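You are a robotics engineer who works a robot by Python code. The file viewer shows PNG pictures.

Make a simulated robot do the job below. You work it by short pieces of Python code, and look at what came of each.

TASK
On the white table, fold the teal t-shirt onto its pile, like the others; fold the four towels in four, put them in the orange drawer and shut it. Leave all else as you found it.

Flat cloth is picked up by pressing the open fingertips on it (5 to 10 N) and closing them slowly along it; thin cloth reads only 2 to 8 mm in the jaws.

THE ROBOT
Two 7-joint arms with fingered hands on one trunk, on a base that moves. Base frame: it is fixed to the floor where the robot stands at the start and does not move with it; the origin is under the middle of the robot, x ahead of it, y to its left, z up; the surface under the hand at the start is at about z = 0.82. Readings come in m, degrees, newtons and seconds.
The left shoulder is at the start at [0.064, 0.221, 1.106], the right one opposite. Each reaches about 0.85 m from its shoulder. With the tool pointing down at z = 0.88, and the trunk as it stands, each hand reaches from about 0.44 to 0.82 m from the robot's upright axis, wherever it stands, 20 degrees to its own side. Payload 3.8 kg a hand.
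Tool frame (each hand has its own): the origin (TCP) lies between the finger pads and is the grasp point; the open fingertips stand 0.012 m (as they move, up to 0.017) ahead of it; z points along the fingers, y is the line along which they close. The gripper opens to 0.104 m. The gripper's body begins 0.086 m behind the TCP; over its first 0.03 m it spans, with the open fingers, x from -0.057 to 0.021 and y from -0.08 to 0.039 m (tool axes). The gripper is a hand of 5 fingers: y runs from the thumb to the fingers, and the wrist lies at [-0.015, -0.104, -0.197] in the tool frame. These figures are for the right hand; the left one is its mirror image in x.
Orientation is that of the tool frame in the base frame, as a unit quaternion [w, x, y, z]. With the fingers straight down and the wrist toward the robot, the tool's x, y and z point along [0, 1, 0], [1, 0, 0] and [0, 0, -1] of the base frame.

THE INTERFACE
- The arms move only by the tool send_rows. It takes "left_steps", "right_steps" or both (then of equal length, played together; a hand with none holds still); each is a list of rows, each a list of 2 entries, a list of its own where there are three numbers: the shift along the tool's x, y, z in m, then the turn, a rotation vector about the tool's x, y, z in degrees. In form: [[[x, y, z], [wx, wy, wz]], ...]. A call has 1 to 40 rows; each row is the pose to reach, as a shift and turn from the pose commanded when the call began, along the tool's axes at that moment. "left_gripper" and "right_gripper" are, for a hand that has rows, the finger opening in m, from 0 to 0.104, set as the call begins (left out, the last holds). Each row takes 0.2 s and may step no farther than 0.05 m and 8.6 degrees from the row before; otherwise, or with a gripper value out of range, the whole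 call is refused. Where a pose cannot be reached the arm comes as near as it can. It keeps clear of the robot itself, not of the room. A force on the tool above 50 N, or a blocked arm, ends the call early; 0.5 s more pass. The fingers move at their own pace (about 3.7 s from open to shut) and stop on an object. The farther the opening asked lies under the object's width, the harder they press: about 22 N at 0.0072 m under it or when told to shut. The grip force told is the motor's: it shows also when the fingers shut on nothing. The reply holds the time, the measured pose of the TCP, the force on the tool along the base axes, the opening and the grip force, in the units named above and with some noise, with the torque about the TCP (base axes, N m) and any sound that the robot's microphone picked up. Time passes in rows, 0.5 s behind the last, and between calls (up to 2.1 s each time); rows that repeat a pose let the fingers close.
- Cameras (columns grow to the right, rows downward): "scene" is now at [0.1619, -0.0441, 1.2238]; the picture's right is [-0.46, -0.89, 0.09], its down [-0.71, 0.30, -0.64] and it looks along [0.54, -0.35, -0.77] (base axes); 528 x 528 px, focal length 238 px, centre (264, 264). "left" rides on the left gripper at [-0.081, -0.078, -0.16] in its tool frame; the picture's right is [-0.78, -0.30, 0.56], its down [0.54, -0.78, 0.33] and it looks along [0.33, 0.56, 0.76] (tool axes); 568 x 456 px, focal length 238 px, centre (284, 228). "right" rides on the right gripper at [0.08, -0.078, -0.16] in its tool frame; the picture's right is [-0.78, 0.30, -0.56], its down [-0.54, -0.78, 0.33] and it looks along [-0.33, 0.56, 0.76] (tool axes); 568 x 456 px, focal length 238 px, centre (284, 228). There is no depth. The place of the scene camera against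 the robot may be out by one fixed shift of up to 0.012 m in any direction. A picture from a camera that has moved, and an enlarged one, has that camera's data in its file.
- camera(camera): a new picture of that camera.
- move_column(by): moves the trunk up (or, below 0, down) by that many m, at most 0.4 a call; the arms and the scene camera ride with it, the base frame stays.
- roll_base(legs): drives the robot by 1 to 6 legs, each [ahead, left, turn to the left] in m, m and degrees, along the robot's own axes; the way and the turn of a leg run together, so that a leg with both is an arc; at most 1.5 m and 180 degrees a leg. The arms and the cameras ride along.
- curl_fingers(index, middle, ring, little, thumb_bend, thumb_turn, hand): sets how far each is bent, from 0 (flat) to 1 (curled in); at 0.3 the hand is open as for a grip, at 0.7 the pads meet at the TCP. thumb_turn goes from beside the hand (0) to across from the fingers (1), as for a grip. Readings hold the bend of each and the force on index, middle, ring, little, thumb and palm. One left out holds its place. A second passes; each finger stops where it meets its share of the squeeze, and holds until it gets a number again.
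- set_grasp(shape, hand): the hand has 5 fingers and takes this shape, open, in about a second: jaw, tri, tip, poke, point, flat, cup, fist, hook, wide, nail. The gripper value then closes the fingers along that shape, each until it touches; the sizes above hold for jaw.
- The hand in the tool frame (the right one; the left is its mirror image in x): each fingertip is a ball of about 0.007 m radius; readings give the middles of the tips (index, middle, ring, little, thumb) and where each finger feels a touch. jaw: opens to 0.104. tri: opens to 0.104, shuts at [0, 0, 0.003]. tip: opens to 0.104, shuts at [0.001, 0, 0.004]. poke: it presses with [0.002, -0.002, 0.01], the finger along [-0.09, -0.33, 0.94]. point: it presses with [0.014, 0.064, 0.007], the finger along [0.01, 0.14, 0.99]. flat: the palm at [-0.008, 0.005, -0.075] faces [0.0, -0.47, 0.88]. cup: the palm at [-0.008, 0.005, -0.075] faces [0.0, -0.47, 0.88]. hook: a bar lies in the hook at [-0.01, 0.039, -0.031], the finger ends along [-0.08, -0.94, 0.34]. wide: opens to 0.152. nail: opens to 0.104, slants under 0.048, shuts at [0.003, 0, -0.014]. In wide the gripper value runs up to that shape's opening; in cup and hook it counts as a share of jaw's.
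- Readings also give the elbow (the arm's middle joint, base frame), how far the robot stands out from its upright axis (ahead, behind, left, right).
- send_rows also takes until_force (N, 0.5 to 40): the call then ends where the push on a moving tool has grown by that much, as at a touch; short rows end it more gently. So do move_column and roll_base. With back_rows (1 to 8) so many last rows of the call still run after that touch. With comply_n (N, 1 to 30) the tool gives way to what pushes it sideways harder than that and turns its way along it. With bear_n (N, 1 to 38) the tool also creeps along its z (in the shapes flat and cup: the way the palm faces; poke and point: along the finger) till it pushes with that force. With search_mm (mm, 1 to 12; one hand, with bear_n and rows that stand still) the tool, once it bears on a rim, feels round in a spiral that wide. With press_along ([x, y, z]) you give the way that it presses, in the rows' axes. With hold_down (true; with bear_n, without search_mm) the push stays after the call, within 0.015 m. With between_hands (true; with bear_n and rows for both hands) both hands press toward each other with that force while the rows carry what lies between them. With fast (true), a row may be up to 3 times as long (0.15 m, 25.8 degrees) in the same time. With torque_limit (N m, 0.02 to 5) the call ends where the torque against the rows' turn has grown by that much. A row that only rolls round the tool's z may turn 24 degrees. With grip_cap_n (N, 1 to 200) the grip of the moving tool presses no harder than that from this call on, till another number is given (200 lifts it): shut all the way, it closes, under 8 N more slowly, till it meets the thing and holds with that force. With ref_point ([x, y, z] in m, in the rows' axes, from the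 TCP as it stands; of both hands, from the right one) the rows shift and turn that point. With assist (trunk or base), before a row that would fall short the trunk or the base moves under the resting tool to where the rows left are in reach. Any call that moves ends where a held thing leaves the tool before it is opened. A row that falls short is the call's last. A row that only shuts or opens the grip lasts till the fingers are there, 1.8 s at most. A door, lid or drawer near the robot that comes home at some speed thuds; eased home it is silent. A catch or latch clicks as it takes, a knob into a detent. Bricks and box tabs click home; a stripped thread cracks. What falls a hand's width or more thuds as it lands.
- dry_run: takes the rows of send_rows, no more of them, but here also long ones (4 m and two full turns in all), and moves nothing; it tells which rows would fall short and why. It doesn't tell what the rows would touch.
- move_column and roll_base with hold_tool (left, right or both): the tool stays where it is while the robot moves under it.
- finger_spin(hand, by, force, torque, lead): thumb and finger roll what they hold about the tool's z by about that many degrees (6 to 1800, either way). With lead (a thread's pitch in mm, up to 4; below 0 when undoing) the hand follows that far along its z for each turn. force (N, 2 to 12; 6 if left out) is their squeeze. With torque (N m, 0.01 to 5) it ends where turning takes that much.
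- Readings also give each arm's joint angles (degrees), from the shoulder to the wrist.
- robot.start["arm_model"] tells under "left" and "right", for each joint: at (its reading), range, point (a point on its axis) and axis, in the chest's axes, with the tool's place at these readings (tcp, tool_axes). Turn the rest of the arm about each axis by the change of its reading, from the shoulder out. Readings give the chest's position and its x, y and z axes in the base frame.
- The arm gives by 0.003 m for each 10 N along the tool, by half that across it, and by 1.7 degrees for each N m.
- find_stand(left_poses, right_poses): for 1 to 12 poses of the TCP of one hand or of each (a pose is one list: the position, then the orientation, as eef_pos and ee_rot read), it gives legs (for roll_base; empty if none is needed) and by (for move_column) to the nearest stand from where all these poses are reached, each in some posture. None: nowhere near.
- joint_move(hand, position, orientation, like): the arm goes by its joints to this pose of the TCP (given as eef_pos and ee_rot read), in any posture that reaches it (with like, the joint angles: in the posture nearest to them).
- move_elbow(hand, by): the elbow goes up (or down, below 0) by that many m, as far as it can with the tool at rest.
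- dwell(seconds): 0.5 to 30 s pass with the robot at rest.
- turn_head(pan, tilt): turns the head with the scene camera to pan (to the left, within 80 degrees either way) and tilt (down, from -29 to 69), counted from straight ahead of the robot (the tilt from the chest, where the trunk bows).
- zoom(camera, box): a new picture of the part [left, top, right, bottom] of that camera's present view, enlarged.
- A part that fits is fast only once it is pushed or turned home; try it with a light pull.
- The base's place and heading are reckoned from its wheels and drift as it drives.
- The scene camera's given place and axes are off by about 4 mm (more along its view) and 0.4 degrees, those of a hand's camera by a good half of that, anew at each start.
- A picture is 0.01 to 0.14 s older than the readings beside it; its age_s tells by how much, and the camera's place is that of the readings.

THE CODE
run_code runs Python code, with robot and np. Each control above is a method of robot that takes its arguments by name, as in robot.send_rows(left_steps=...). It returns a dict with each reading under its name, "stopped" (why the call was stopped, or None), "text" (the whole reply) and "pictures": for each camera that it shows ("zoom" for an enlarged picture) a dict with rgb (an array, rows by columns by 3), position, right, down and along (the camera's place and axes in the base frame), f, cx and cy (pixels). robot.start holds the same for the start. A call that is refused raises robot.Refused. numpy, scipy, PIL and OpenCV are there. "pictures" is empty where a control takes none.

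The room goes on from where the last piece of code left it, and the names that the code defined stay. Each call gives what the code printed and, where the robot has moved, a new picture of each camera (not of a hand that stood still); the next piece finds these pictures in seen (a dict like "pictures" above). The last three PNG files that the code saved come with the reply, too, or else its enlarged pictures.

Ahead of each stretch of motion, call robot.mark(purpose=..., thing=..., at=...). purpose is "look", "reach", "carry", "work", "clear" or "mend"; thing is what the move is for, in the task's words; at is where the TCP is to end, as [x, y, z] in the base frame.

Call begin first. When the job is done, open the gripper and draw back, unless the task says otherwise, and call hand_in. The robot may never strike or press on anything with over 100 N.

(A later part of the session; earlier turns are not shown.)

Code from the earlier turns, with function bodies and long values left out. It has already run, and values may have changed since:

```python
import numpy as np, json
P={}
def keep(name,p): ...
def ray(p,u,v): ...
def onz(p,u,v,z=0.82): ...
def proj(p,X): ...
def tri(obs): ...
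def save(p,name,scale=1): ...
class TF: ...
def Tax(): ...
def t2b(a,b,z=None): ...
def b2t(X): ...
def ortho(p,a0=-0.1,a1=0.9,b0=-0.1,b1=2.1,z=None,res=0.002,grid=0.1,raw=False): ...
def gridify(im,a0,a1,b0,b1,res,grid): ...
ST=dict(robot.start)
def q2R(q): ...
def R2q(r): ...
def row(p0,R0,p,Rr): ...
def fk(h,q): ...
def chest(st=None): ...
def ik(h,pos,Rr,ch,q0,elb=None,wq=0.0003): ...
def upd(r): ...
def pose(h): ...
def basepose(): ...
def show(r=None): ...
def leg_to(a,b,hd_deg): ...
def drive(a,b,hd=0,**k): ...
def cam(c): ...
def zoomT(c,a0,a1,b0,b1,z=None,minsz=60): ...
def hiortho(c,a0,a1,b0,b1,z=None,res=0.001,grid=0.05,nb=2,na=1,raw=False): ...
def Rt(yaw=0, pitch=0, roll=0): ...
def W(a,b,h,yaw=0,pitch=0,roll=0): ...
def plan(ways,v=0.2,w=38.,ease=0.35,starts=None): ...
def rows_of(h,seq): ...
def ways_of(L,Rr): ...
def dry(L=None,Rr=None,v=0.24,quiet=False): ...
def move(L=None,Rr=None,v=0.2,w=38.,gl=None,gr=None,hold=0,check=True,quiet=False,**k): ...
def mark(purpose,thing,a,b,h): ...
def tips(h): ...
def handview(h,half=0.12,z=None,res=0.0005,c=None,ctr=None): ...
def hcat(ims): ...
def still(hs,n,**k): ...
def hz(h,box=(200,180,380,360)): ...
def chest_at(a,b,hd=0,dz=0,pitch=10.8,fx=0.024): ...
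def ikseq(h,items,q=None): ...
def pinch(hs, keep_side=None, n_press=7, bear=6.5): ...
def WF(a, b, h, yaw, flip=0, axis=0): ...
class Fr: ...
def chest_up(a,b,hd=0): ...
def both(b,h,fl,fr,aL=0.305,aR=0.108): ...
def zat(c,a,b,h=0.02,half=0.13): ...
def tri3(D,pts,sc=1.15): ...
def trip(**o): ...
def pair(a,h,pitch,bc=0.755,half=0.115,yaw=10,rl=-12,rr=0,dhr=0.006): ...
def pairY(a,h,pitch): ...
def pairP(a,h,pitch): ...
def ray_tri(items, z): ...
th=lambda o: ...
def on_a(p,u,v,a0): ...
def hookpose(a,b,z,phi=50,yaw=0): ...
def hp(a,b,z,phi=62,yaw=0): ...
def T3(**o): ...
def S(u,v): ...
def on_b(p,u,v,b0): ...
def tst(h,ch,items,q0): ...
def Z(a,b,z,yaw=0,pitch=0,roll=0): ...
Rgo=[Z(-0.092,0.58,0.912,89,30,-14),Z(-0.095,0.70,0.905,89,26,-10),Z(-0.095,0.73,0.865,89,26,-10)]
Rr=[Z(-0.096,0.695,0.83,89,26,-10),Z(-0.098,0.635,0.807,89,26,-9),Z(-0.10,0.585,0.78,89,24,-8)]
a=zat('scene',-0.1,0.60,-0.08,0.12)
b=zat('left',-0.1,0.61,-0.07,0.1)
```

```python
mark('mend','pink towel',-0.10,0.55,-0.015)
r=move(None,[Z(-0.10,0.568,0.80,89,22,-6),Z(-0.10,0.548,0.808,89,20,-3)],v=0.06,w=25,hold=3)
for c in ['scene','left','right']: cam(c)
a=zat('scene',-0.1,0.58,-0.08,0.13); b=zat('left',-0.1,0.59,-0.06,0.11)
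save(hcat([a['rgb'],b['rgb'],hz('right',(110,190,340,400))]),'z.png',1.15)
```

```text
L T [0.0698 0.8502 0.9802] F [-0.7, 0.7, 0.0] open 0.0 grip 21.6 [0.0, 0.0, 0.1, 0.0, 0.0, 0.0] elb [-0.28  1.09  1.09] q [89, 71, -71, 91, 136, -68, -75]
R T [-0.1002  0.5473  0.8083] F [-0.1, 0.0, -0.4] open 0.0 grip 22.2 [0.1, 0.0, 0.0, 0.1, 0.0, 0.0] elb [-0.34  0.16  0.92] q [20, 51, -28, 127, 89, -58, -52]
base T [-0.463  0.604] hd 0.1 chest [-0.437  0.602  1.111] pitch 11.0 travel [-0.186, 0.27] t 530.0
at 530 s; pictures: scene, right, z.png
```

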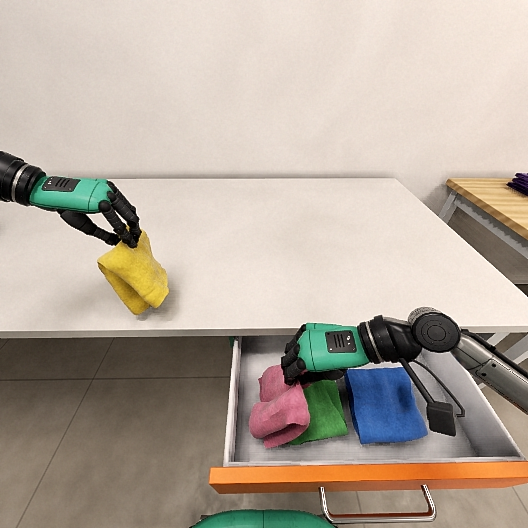

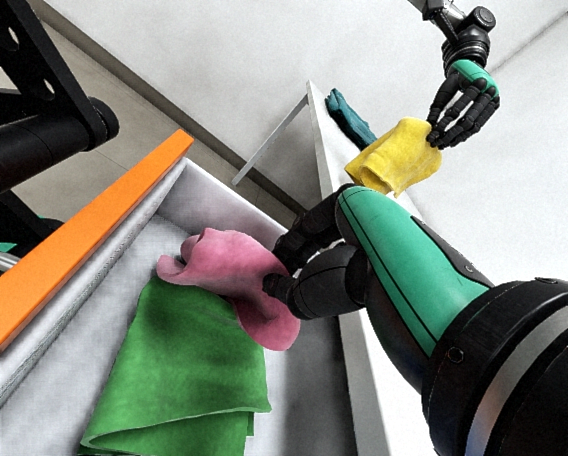

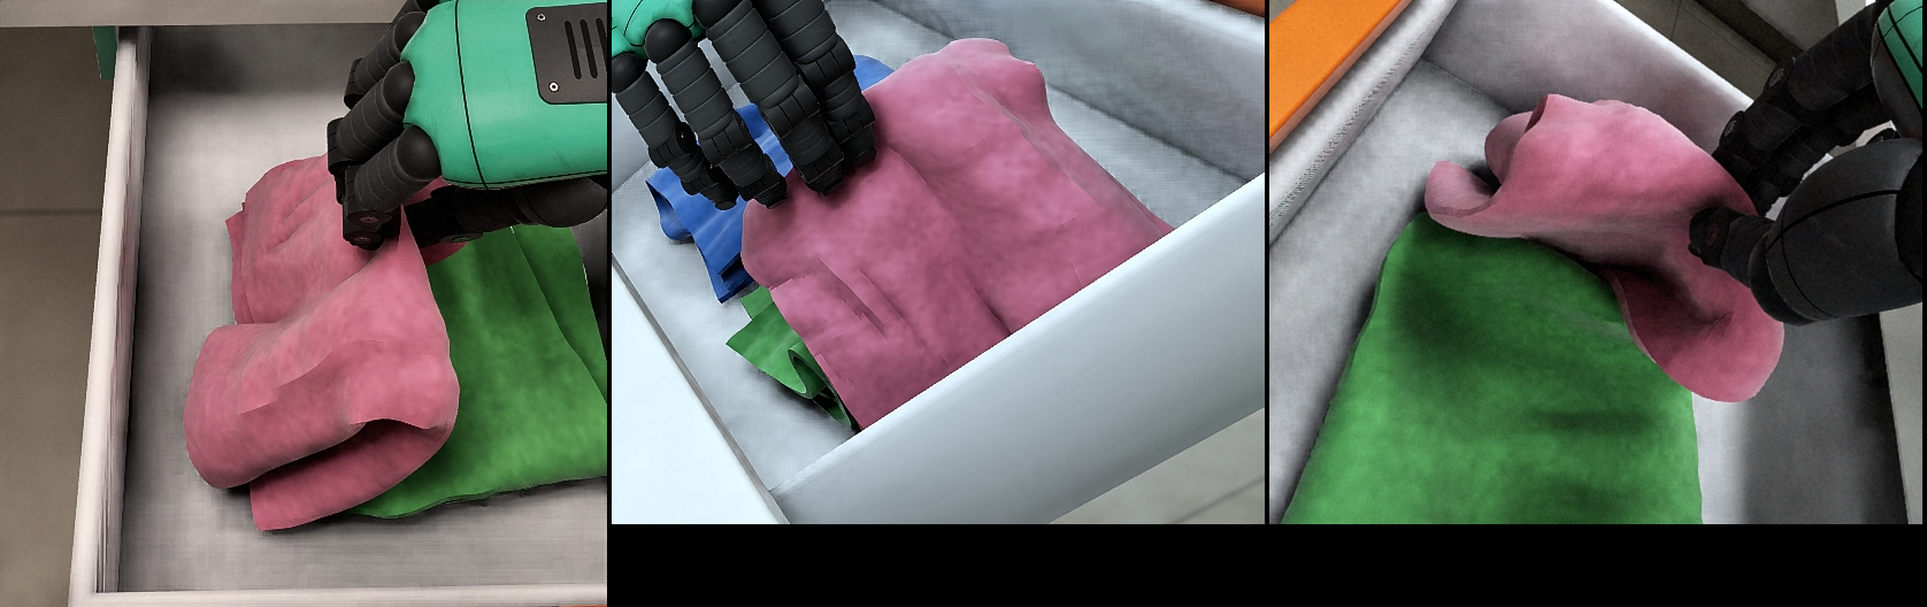

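```python
i1=hiortho('scene',-0.22,0.04,0.35,0.70,z=0.70,res=0.0006,grid=0.05,nb=1)
i2=hiortho('left',-0.22,0.04,0.35,0.70,z=0.70,res=0.0006,grid=0.05,nb=1)
i3=hiortho('right',-0.22,0.04,0.35,0.70,z=0.70,res=0.0006,grid=0.05,nb=1)
save(hcat([i1,i2,i3]),'o1.png',1.1)
save(zat('left',-0.04,0.53,-0.11,0.07),'z.png',1.5)
```

```text
at 530 s; pictures: o1.png, z.png
```

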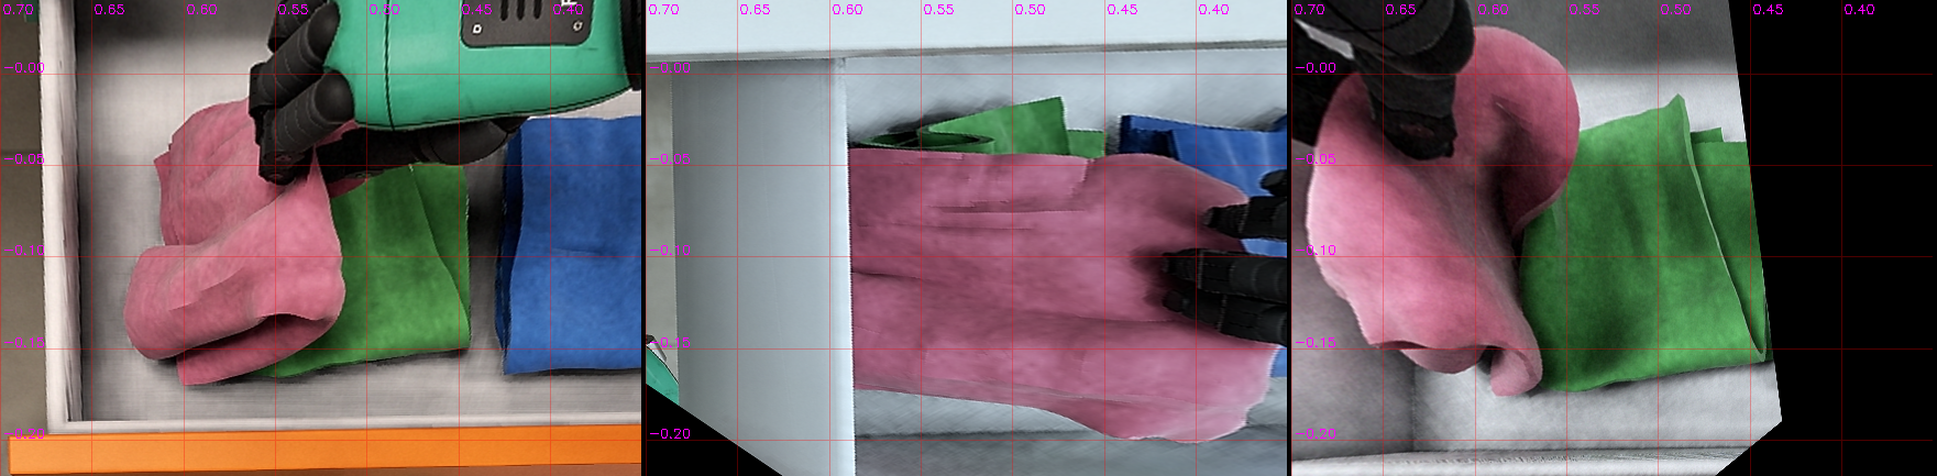

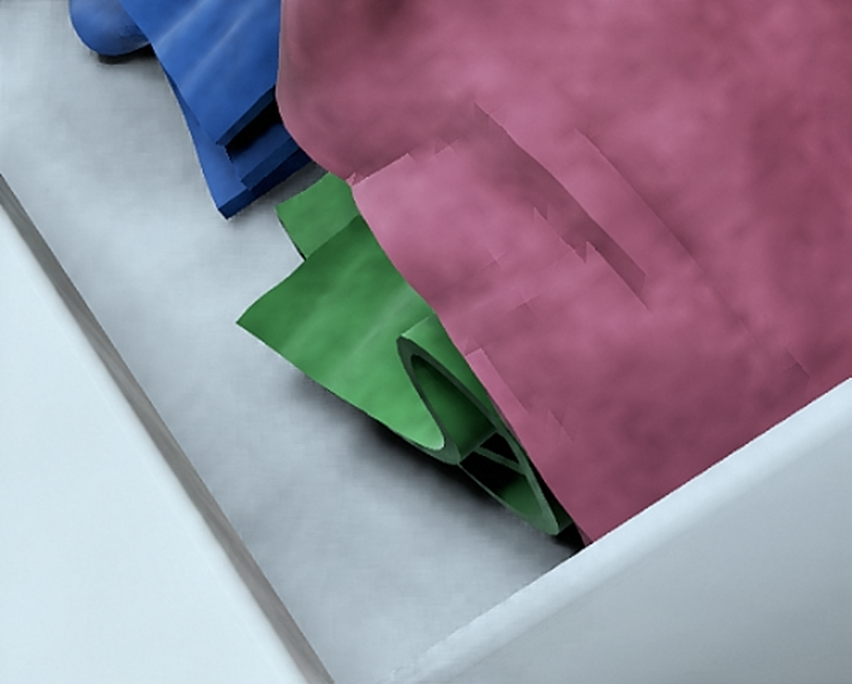

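```python
mark('carry','pink towel',-0.10,0.498,-0.08)
r=move(None,[Z(-0.10,0.526,0.785,89,18,-4),Z(-0.10,0.508,0.761,89,14,-5),Z(-0.10,0.499,0.74,89,11,-5)],v=0.06,w=25,hold=1)
for c in ['scene','left','right']: cam(c)
a=zat('scene',-0.1,0.54,-0.09,0.14); b=zat('left',-0.1,0.54,-0.09,0.12)
save(hcat([a['rgb'],b['rgb'],hz('right',(130,130,370,370))]),'z.png',1.15)
```

```text
L T [0.0698 0.8502 0.9802] F [-0.7, 0.5, 0.0] open 0.0 grip 22.2 [0.0, 0.0, 0.1, 0.0, 0.0, 0.0] elb [-0.28  1.09  1.09] q [89, 71, -71, 91, 136, -68, -75]
R T [-0.0999  0.4994  0.7397] F [-0.1, 0.5, 0.6] open 0.0 grip 21.8 [0.0, 0.0, 0.1, 0.0, 0.1, 0.0] elb [-0.36  0.15  0.93] q [15, 55, -29, 123, 84, -57, -58]
base T [-0.463  0.604] hd 0.1 chest [-0.437  0.602  1.111] pitch 11.0 travel [-0.186, 0.27] t 532.2
at 532 s; pictures: scene, right, z.png
```

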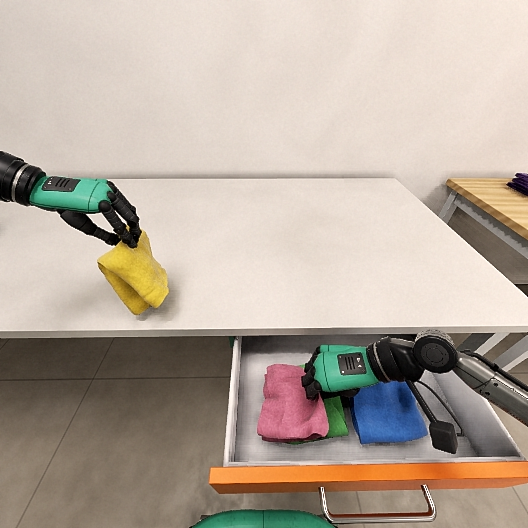

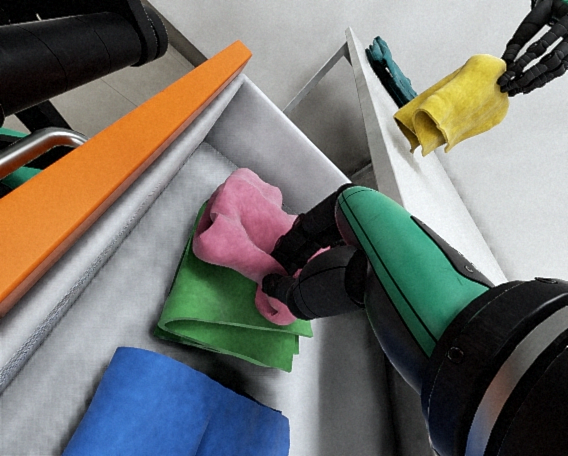

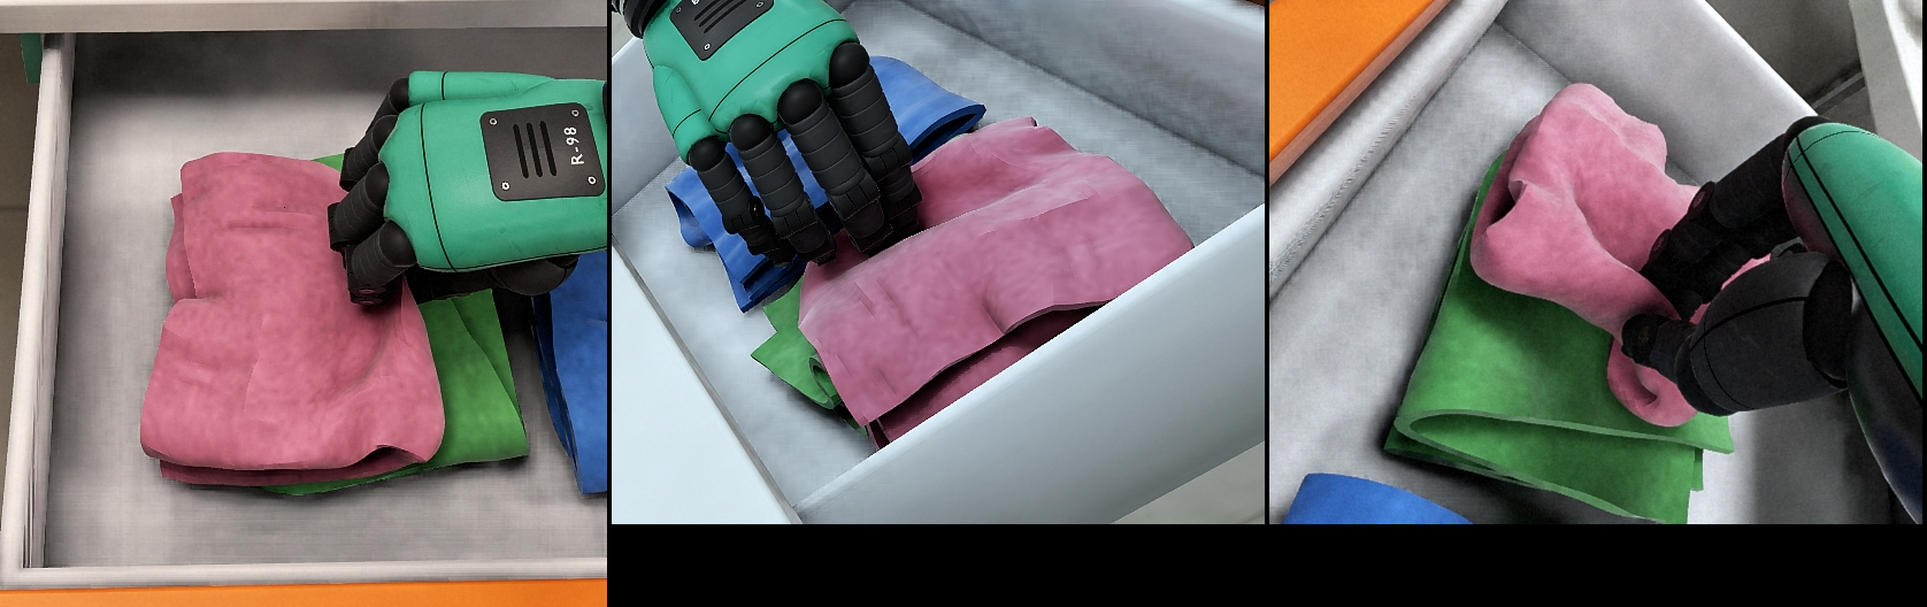

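```python
mark('clear','pink towel',-0.10,0.44,0.05)
r=move(None,[Z(-0.10,0.484,0.744,89,8,-5)],v=0.013,gr=0.042,hold=1,quiet=True); print(ST['right_force'],ST['right_opening'])
r=move(None,[Z(-0.10,0.474,0.785,89,6,-5),Z(-0.10,0.42,0.87,86,6,-5)],v=0.1)
for c in ['scene','left','right']: cam(c)
a=zat('scene',-0.1,0.52,-0.09,0.14); b=zat('left',-0.1,0.53,-0.09,0.12); c=zat('right',-0.1,0.53,-0.09,0.12)
save(hcat([a['rgb'],b['rgb'],c['rgb']]),'z.png',1.15)
```

```text
[0.1, 0.3, 0.1] 0.0414
L T [0.0699 0.8501 0.9801] F [-0.8, 0.4, -0.2] open 0.0 grip 21.9 [0.1, 0.0, 0.0, 0.0, 0.0, 0.0] elb [-0.28  1.09  1.09] q [89, 71, -71, 91, 136, -68, -75]
R T [-0.0999  0.42    0.8702] F [0.0, 0.0, 0.0] open 0.0414 grip 0.1 [0.0, 0.0, 0.0, 0.0, 0.0, 0.1] elb [-0.37  0.1   1.04] q [6, 77, -1, 133, 105, -61, -51]
base T [-0.463  0.604] hd 0.1 chest [-0.437  0.602  1.111] pitch 11.0 travel [-0.186, 0.27] t 536.8
at 537 s; pictures: scene, right, z.png
```

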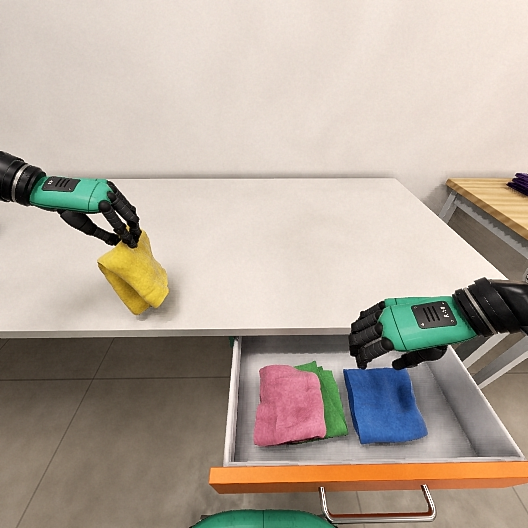

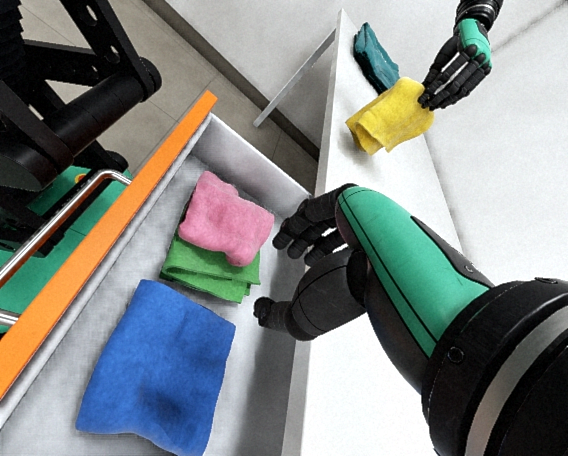

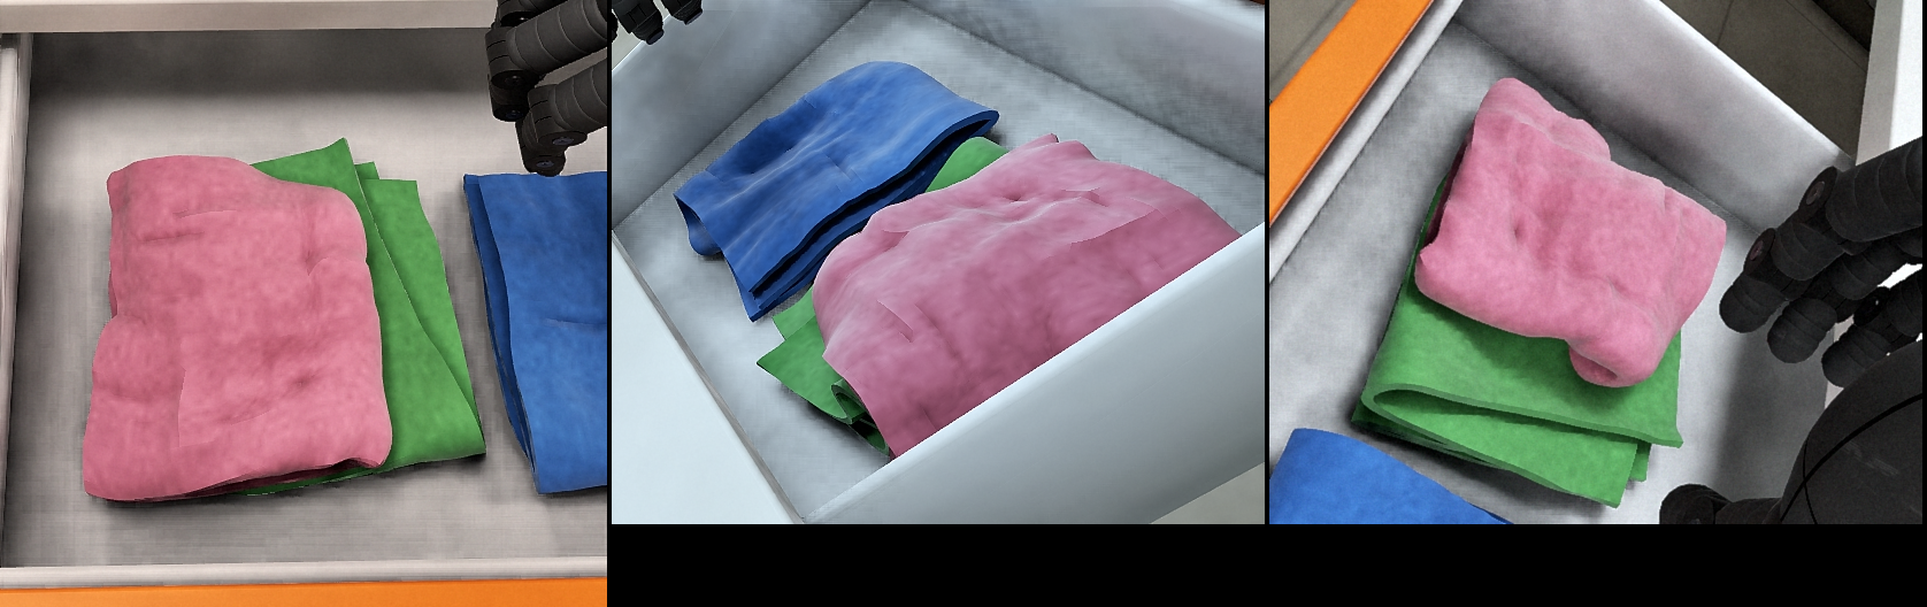

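```python
i1=hiortho('scene',-0.22,0.04,0.38,0.68,z=0.725,res=0.0005,grid=0.02,nb=1)
i3=hiortho('right',-0.22,0.04,0.38,0.68,z=0.725,res=0.0005,grid=0.02,nb=1)
save(hcat([i1,i3]),'o1.png',1.3)
D={'scene':a,'left':b,'right':c}
print('near closed top',tri3(D,{'scene':(375,461),'left':(1054,135),'right':(1422,248)}))
print('near free',tri3(D,{'scene':(86,492),'right':(1505,78)}))
print('far closed',tri3(D,{'scene':(352,195),'right':(1645,375)}))
print('green top far corner',tri3(D,{'scene':(346,138),'left':(757,362),'right':(1682,444)}))
print('green 2nd',tri3(D,{'scene':(417,181),'right':(1620,503)}))
save(zat('right',-0.06,0.50,-0.1,0.06),'z.png',1.5)
```

```text
near closed top (array([-0.163,  0.497, -0.095]), [array([ 4.3, 12.4]), array([-1.5,  1.8]), array([10. ,  1.2])])
near free (array([-0.167,  0.62 , -0.121]), [array([0.6, 8.6]), array([5.7, 2.3])])
far closed (array([-0.055,  0.492, -0.089]), [array([0.3, 9. ]), array([8.5, 3. ])])
green top far corner (array([-0.013,  0.483, -0.112]), [array([2.9, 7.8]), array([-0.1,  1.8]), array([7.7, 0.3])])
green 2nd (array([-0.03 ,  0.448, -0.126]), [array([0.2, 7.1]), array([7.1, 2.6])])
at 537 s; pictures: o1.png, z.png
```

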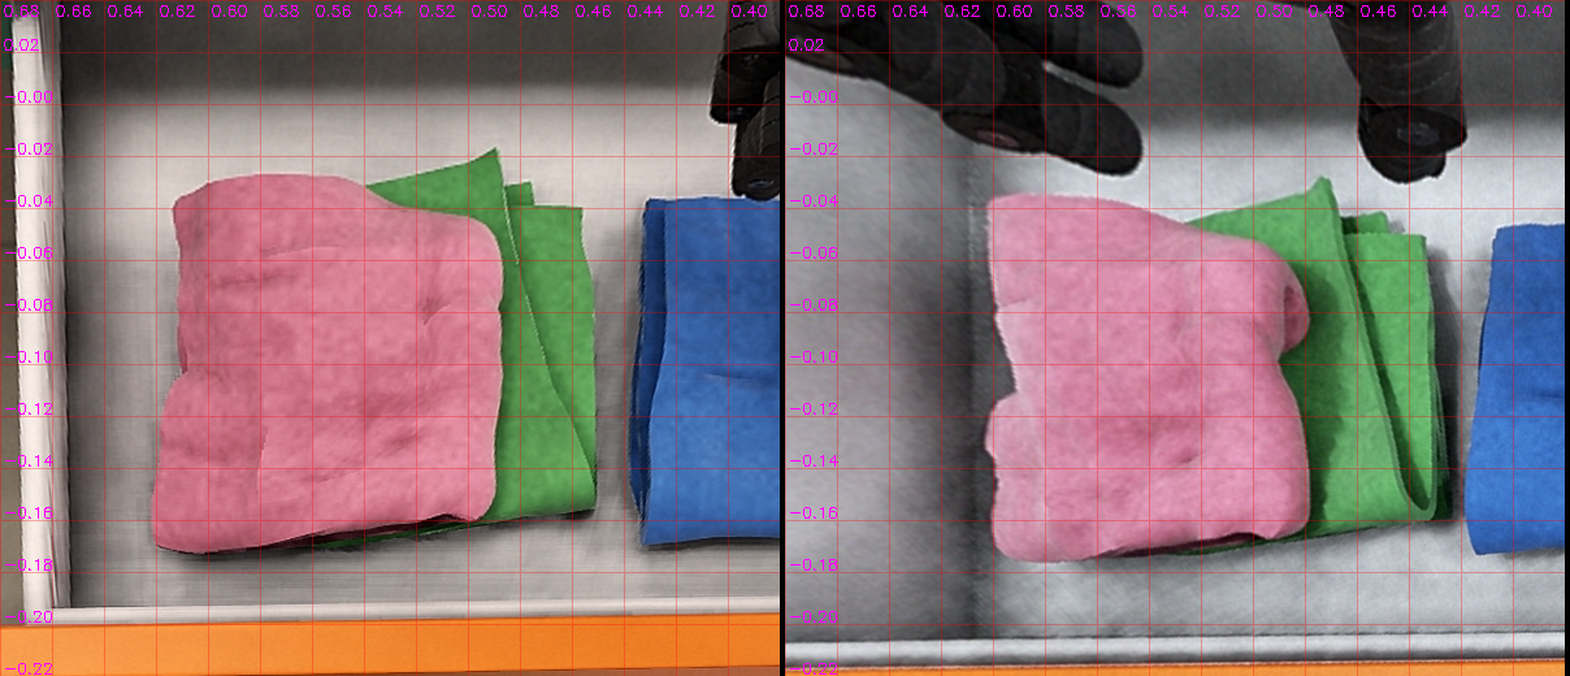

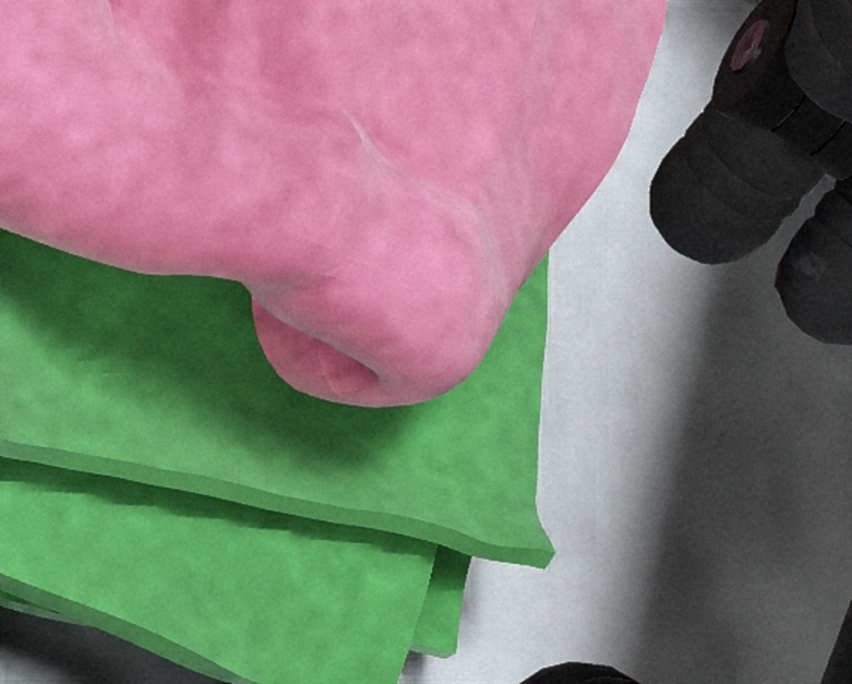

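```python
Lw=[Z(-0.02,0.70,0.985,-88,24,12),Z(-0.085,0.50,0.96,-89,30,13),Z(-0.092,0.34,0.925,-89,34,13),Z(-0.092,0.285,0.88,-89,35,13)]
Rw=[Z(-0.09,0.30,0.90,82,6,-4),Z(-0.08,0.17,0.92,74,5,-2),Z(-0.08,0.09,0.93,68,5,0),Z(-0.08,0.08,0.93,66,5,0)]
Lr=[Z(-0.092,0.29,0.842,-89,35,13),Z(-0.096,0.335,0.822,-89,33,12),Z(-0.10,0.375,0.795,-89,27,10),Z(-0.102,0.403,0.766,-89,19,8),Z(-0.102,0.42,0.74,-89,11,6)]
print(dry(Lw+Lr,Rw+[Rw[-1]]*5))
```

```text
DRY 20 every row is in reach
True
at 537 s; pictures: scene
```

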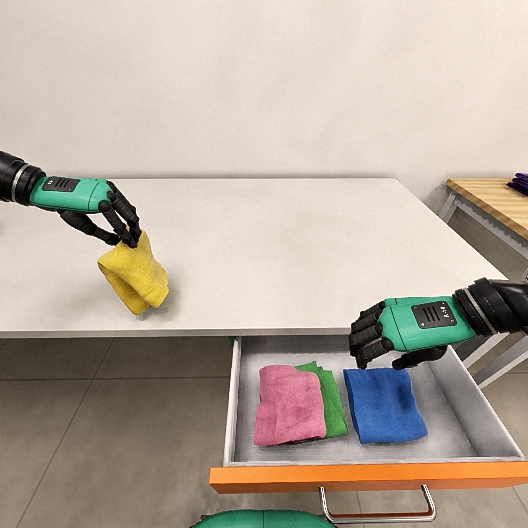

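```python
mark('carry','yellow towel',-0.102,0.42,-0.08)
r=move(Lw,Rw,v=0.16,w=30,hold=1)
for c in ['scene','left','right']: cam(c)
a=zat('scene',-0.1,0.32,-0.02,0.2); b=zat('right',-0.1,0.30,-0.02,0.15)
save(hcat([a['rgb'],b['rgb'],hz('left',(100,196,380,456))]),'z.png',1.15)
```

```text
L T [-0.0917  0.2841  0.8795] F [-1.2, 0.4, 0.2] open 0.0 grip 22.3 [0.0, 0.0, 0.1, 0.0, 0.0, 0.0] elb [-0.14  0.81  0.96] q [71, 3, -86, 97, 31, -26, 20]
R T [-0.0813  0.0806  0.9304] F [-0.1, -0.1, 0.0] open 0.0414 grip 0.0 [0.0, 0.1, 0.0, 0.0, 0.0, 0.0] elb [-0.4   0.1   1.02] q [-9, 71, 43, 83, 111, -102, -75]
base T [-0.463  0.604] hd 0.1 chest [-0.437  0.602  1.111] pitch 11.0 travel [-0.186, 0.27] t 541.7
at 543 s; pictures: scene, right, left, z.png
```

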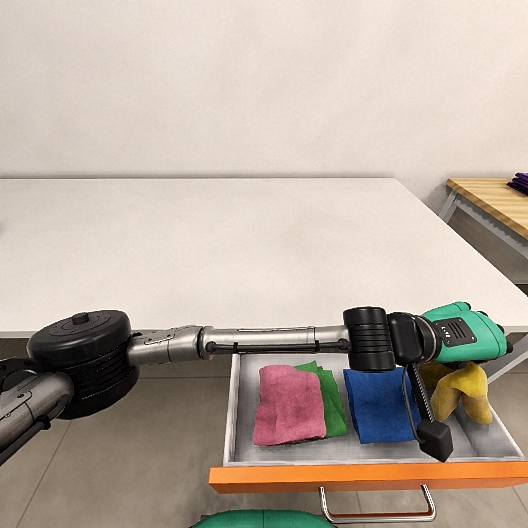

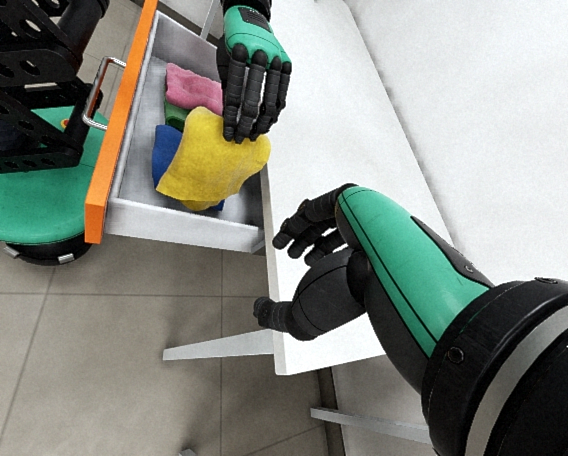

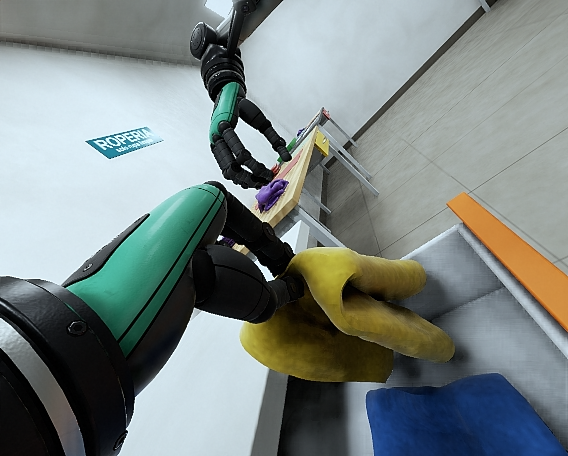

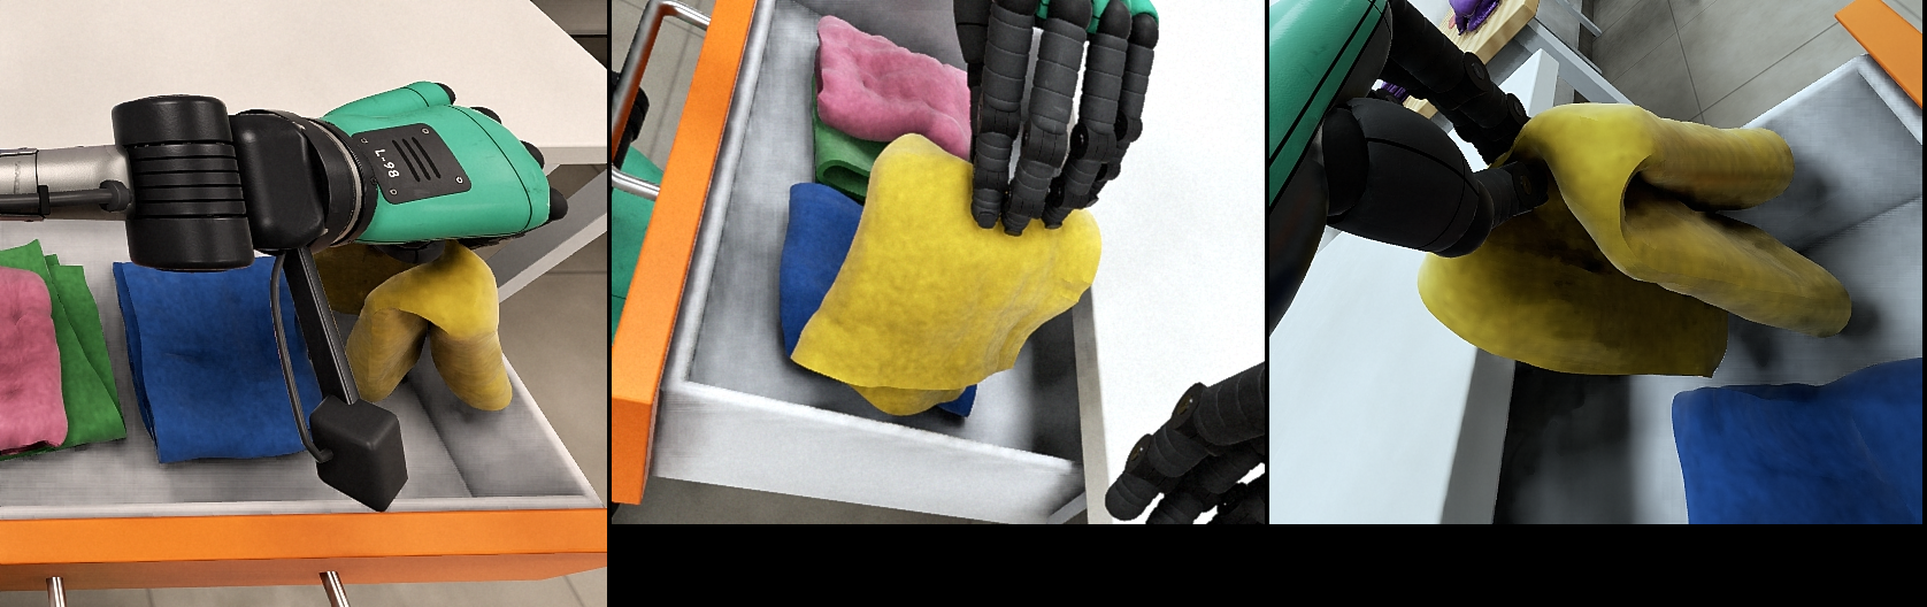

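```python
p=P['left']; tcp=pose('left')[0]
for nm,(u,v) in dict(corner=(385,382),nearB=(453,350),nearT=(425,275)).items():
    o,d=ray(p,u,v); d=d/np.linalg.norm(d)
    print(nm,[((b2t(o+s*d)-b2t(tcp)).round(3).tolist(),round(float(np.linalg.norm(o+s*d-tcp)),3)) for s in (0.2,0.22,0.24,0.26)])
X,e=tri([(P['left'],425,275),(b,(792-612)/1.15,358/1.15)]); print('near top',(b2t(X)-b2t(tcp)).round(3),np.round(e,1).tolist())
X,e=tri([(P['left'],453,350),(a,372/1.15,402/1.15)]); print('near bottom',(b2t(X)-b2t(tcp)).round(3),np.round(e,1).tolist())
o,d=ray(b,(905-612)/1.15,413/1.15); d=d/np.linalg.norm(d)
print('mid low',[((b2t(o+s*d)-b2t(tcp)).round(3).tolist(),round(float(np.linalg.norm(o+s*d-tcp)),3)) for s in (0.42,0.44,0.46,0.48)])
```

```text
corner [([-0.018, 0.052, -0.08], 0.098), ([-0.008, 0.043, -0.095], 0.105), ([0.001, 0.034, -0.11], 0.115), ([0.011, 0.026, -0.125], 0.128)]
nearB [([-0.062, 0.038, -0.093], 0.118), ([-0.057, 0.028, -0.109], 0.126), ([-0.051, 0.018, -0.126], 0.137), ([-0.046, 0.007, -0.142], 0.149)]
nearT [([-0.074, 0.0, -0.066], 0.099), ([-0.07, -0.014, -0.079], 0.106), ([-0.065, -0.028, -0.093], 0.117), ([-0.061, -0.042, -0.106], 0.13)]
near top [-0.065 -0.048 -0.113] [[6.1, -2.9], [11.2, 0.7]]
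near bottom [-0.059  0.03  -0.1  ] [[-3.6, -5.4], [-5.2, 1.1]]
mid low [([-0.003, -0.046, -0.147], 0.154), ([0.002, -0.036, -0.164], 0.168), ([0.006, -0.026, -0.181], 0.183), ([0.011, -0.016, -0.197], 0.198)]
at 543 s; pictures: none, as the robot has not moved
```

```python
Lr=[Z(-0.092,0.298,0.846,-89,35,13),Z(-0.096,0.34,0.825,-89,33,12),Z(-0.10,0.378,0.797,-89,27,10),Z(-0.102,0.405,0.768,-89,19,8)]
r=move(Lr,None,v=0.08,w=25,hold=1)
for c in ['scene','left','right']: cam(c)
a=zat('scene',-0.1,0.36,-0.08,0.16); b=zat('right',-0.1,0.34,-0.08,0.13)
save(hcat([a['rgb'],b['rgb'],hz('left',(110,150,370,410))]),'z.png',1.15)
```

```text
L T [-0.102   0.4054  0.7678] F [-0.8, 0.3, 0.1] open 0.0 grip 21.4 [0.0, 0.0, 0.0, 0.0, 0.0, 0.0] elb [-0.14  0.89  0.99] q [78, 19, -100, 106, 43, -26, 16]
R T [-0.0809  0.0805  0.9304] F [0.1, 0.0, 0.2] open 0.0414 grip 0.2 [0.0, 0.1, 0.0, 0.0, 0.0, 0.2] elb [-0.4   0.1   1.03] q [-10, 71, 44, 83, 112, -101, -75]
base T [-0.463  0.604] hd 0.1 chest [-0.437  0.602  1.111] pitch 11.0 travel [-0.186, 0.27] t 546.0
at 546 s; pictures: scene, left, z.png
```

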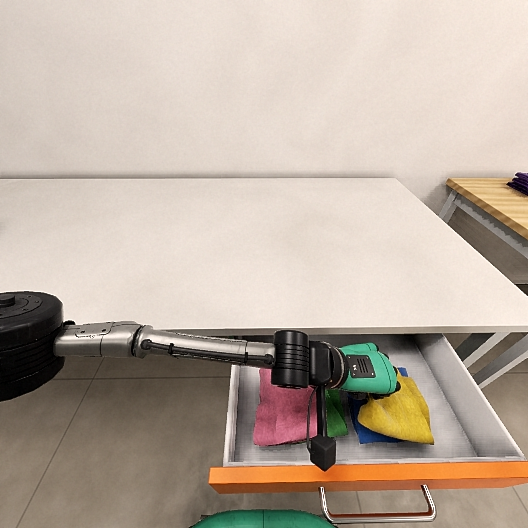

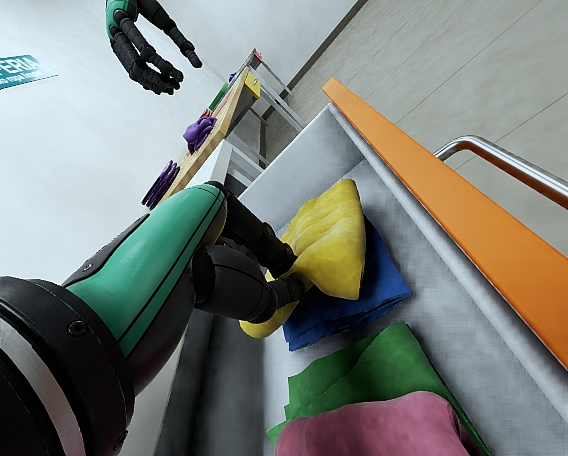

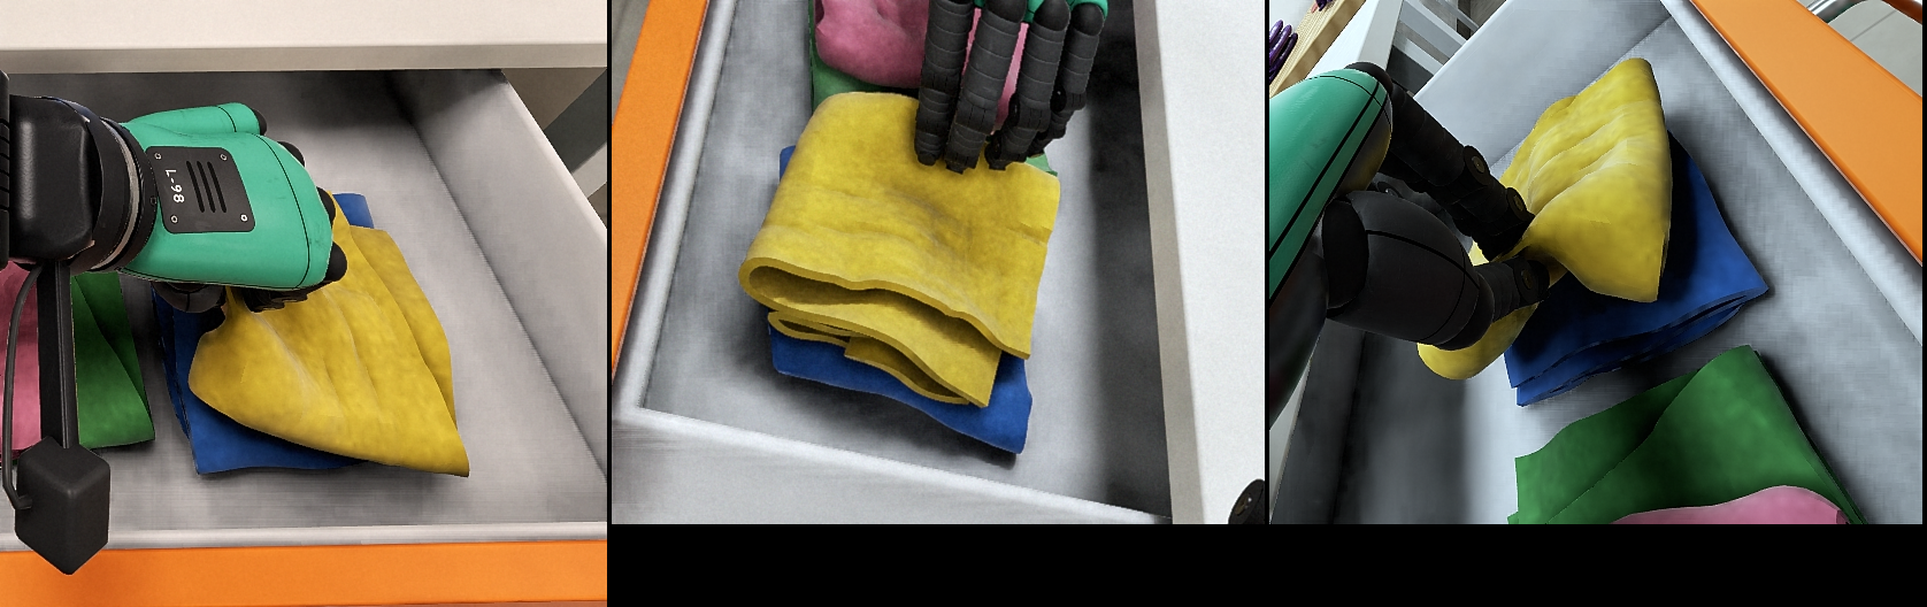

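```python
b2=zat('right',-0.1,0.30,-0.10,0.085); save(b2,'z.png',2.2)
```

```text
at 546 s; pictures: z.png
```

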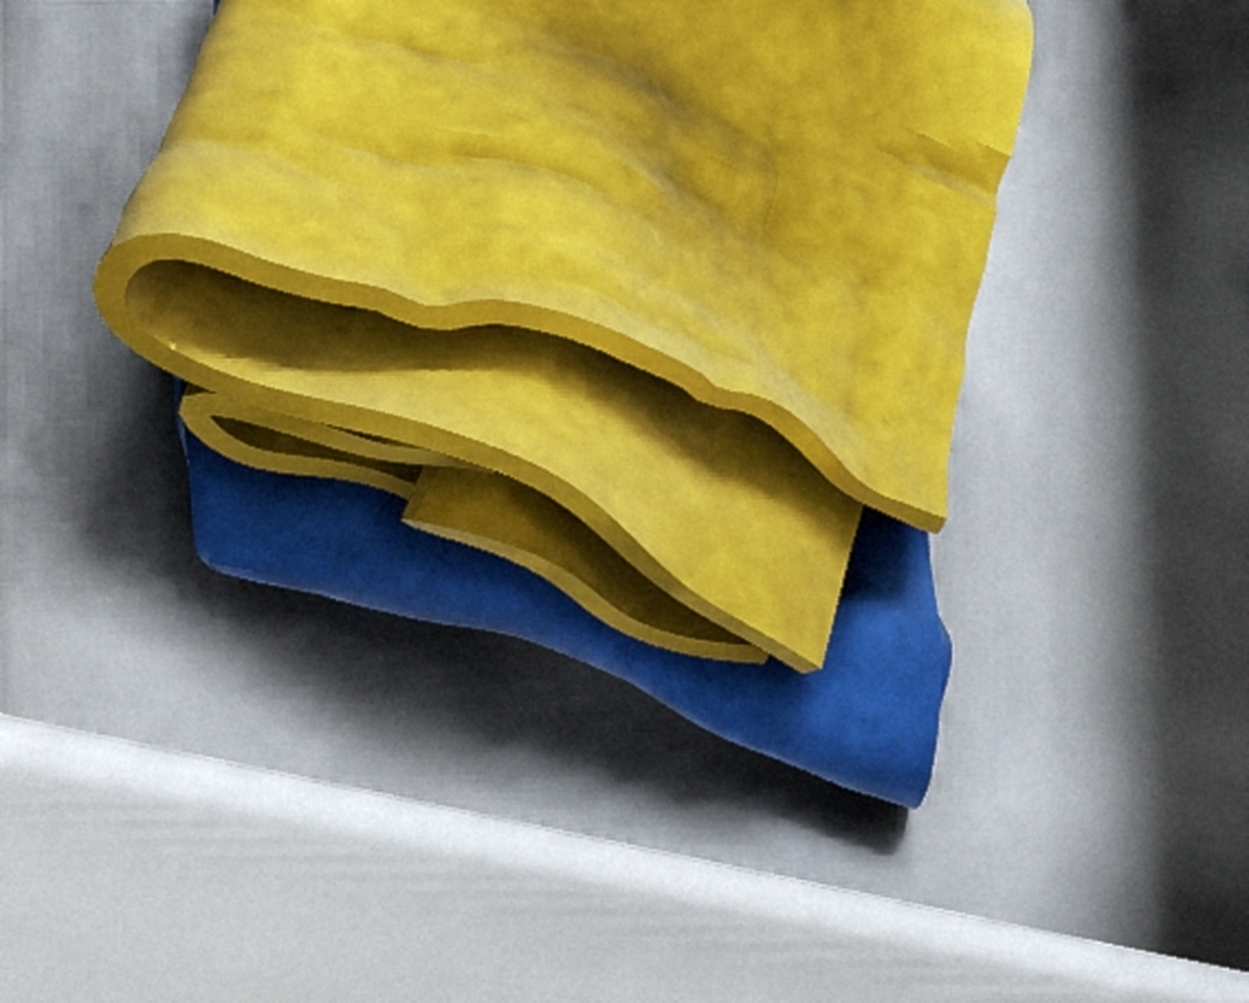

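```python
r=move([Z(-0.10,0.417,0.752,-89,14,7),Z(-0.098,0.424,0.742,-89,11,6)],None,v=0.05,w=25,hold=1)
for c in ['scene','left','right']: cam(c)
b2=zat('right',-0.1,0.31,-0.10,0.095); save(hcat([b2['rgb'],hz('left',(110,150,370,410))]),'z.png',1.6)
```

```text
L T [-0.0979  0.4241  0.7422] F [-0.8, 0.1, 0.5] open 0.0 grip 21.5 [0.0, 0.0, 0.0, 0.1, 0.0, 0.0] elb [-0.13  0.88  1.01] q [84, 16, -105, 103, 54, -28, 11]
R T [-0.081   0.0805  0.9304] F [0.0, 0.0, 0.2] open 0.0414 grip 0.1 [0.0, 0.0, 0.0, 0.1, 0.0, 0.0] elb [-0.4   0.1   1.03] q [-10, 71, 44, 83, 112, -101, -75]
base T [-0.463  0.604] hd 0.1 chest [-0.437  0.602  1.111] pitch 11.0 travel [-0.186, 0.27] t 547.6
at 548 s; pictures: scene, left, z.png
```

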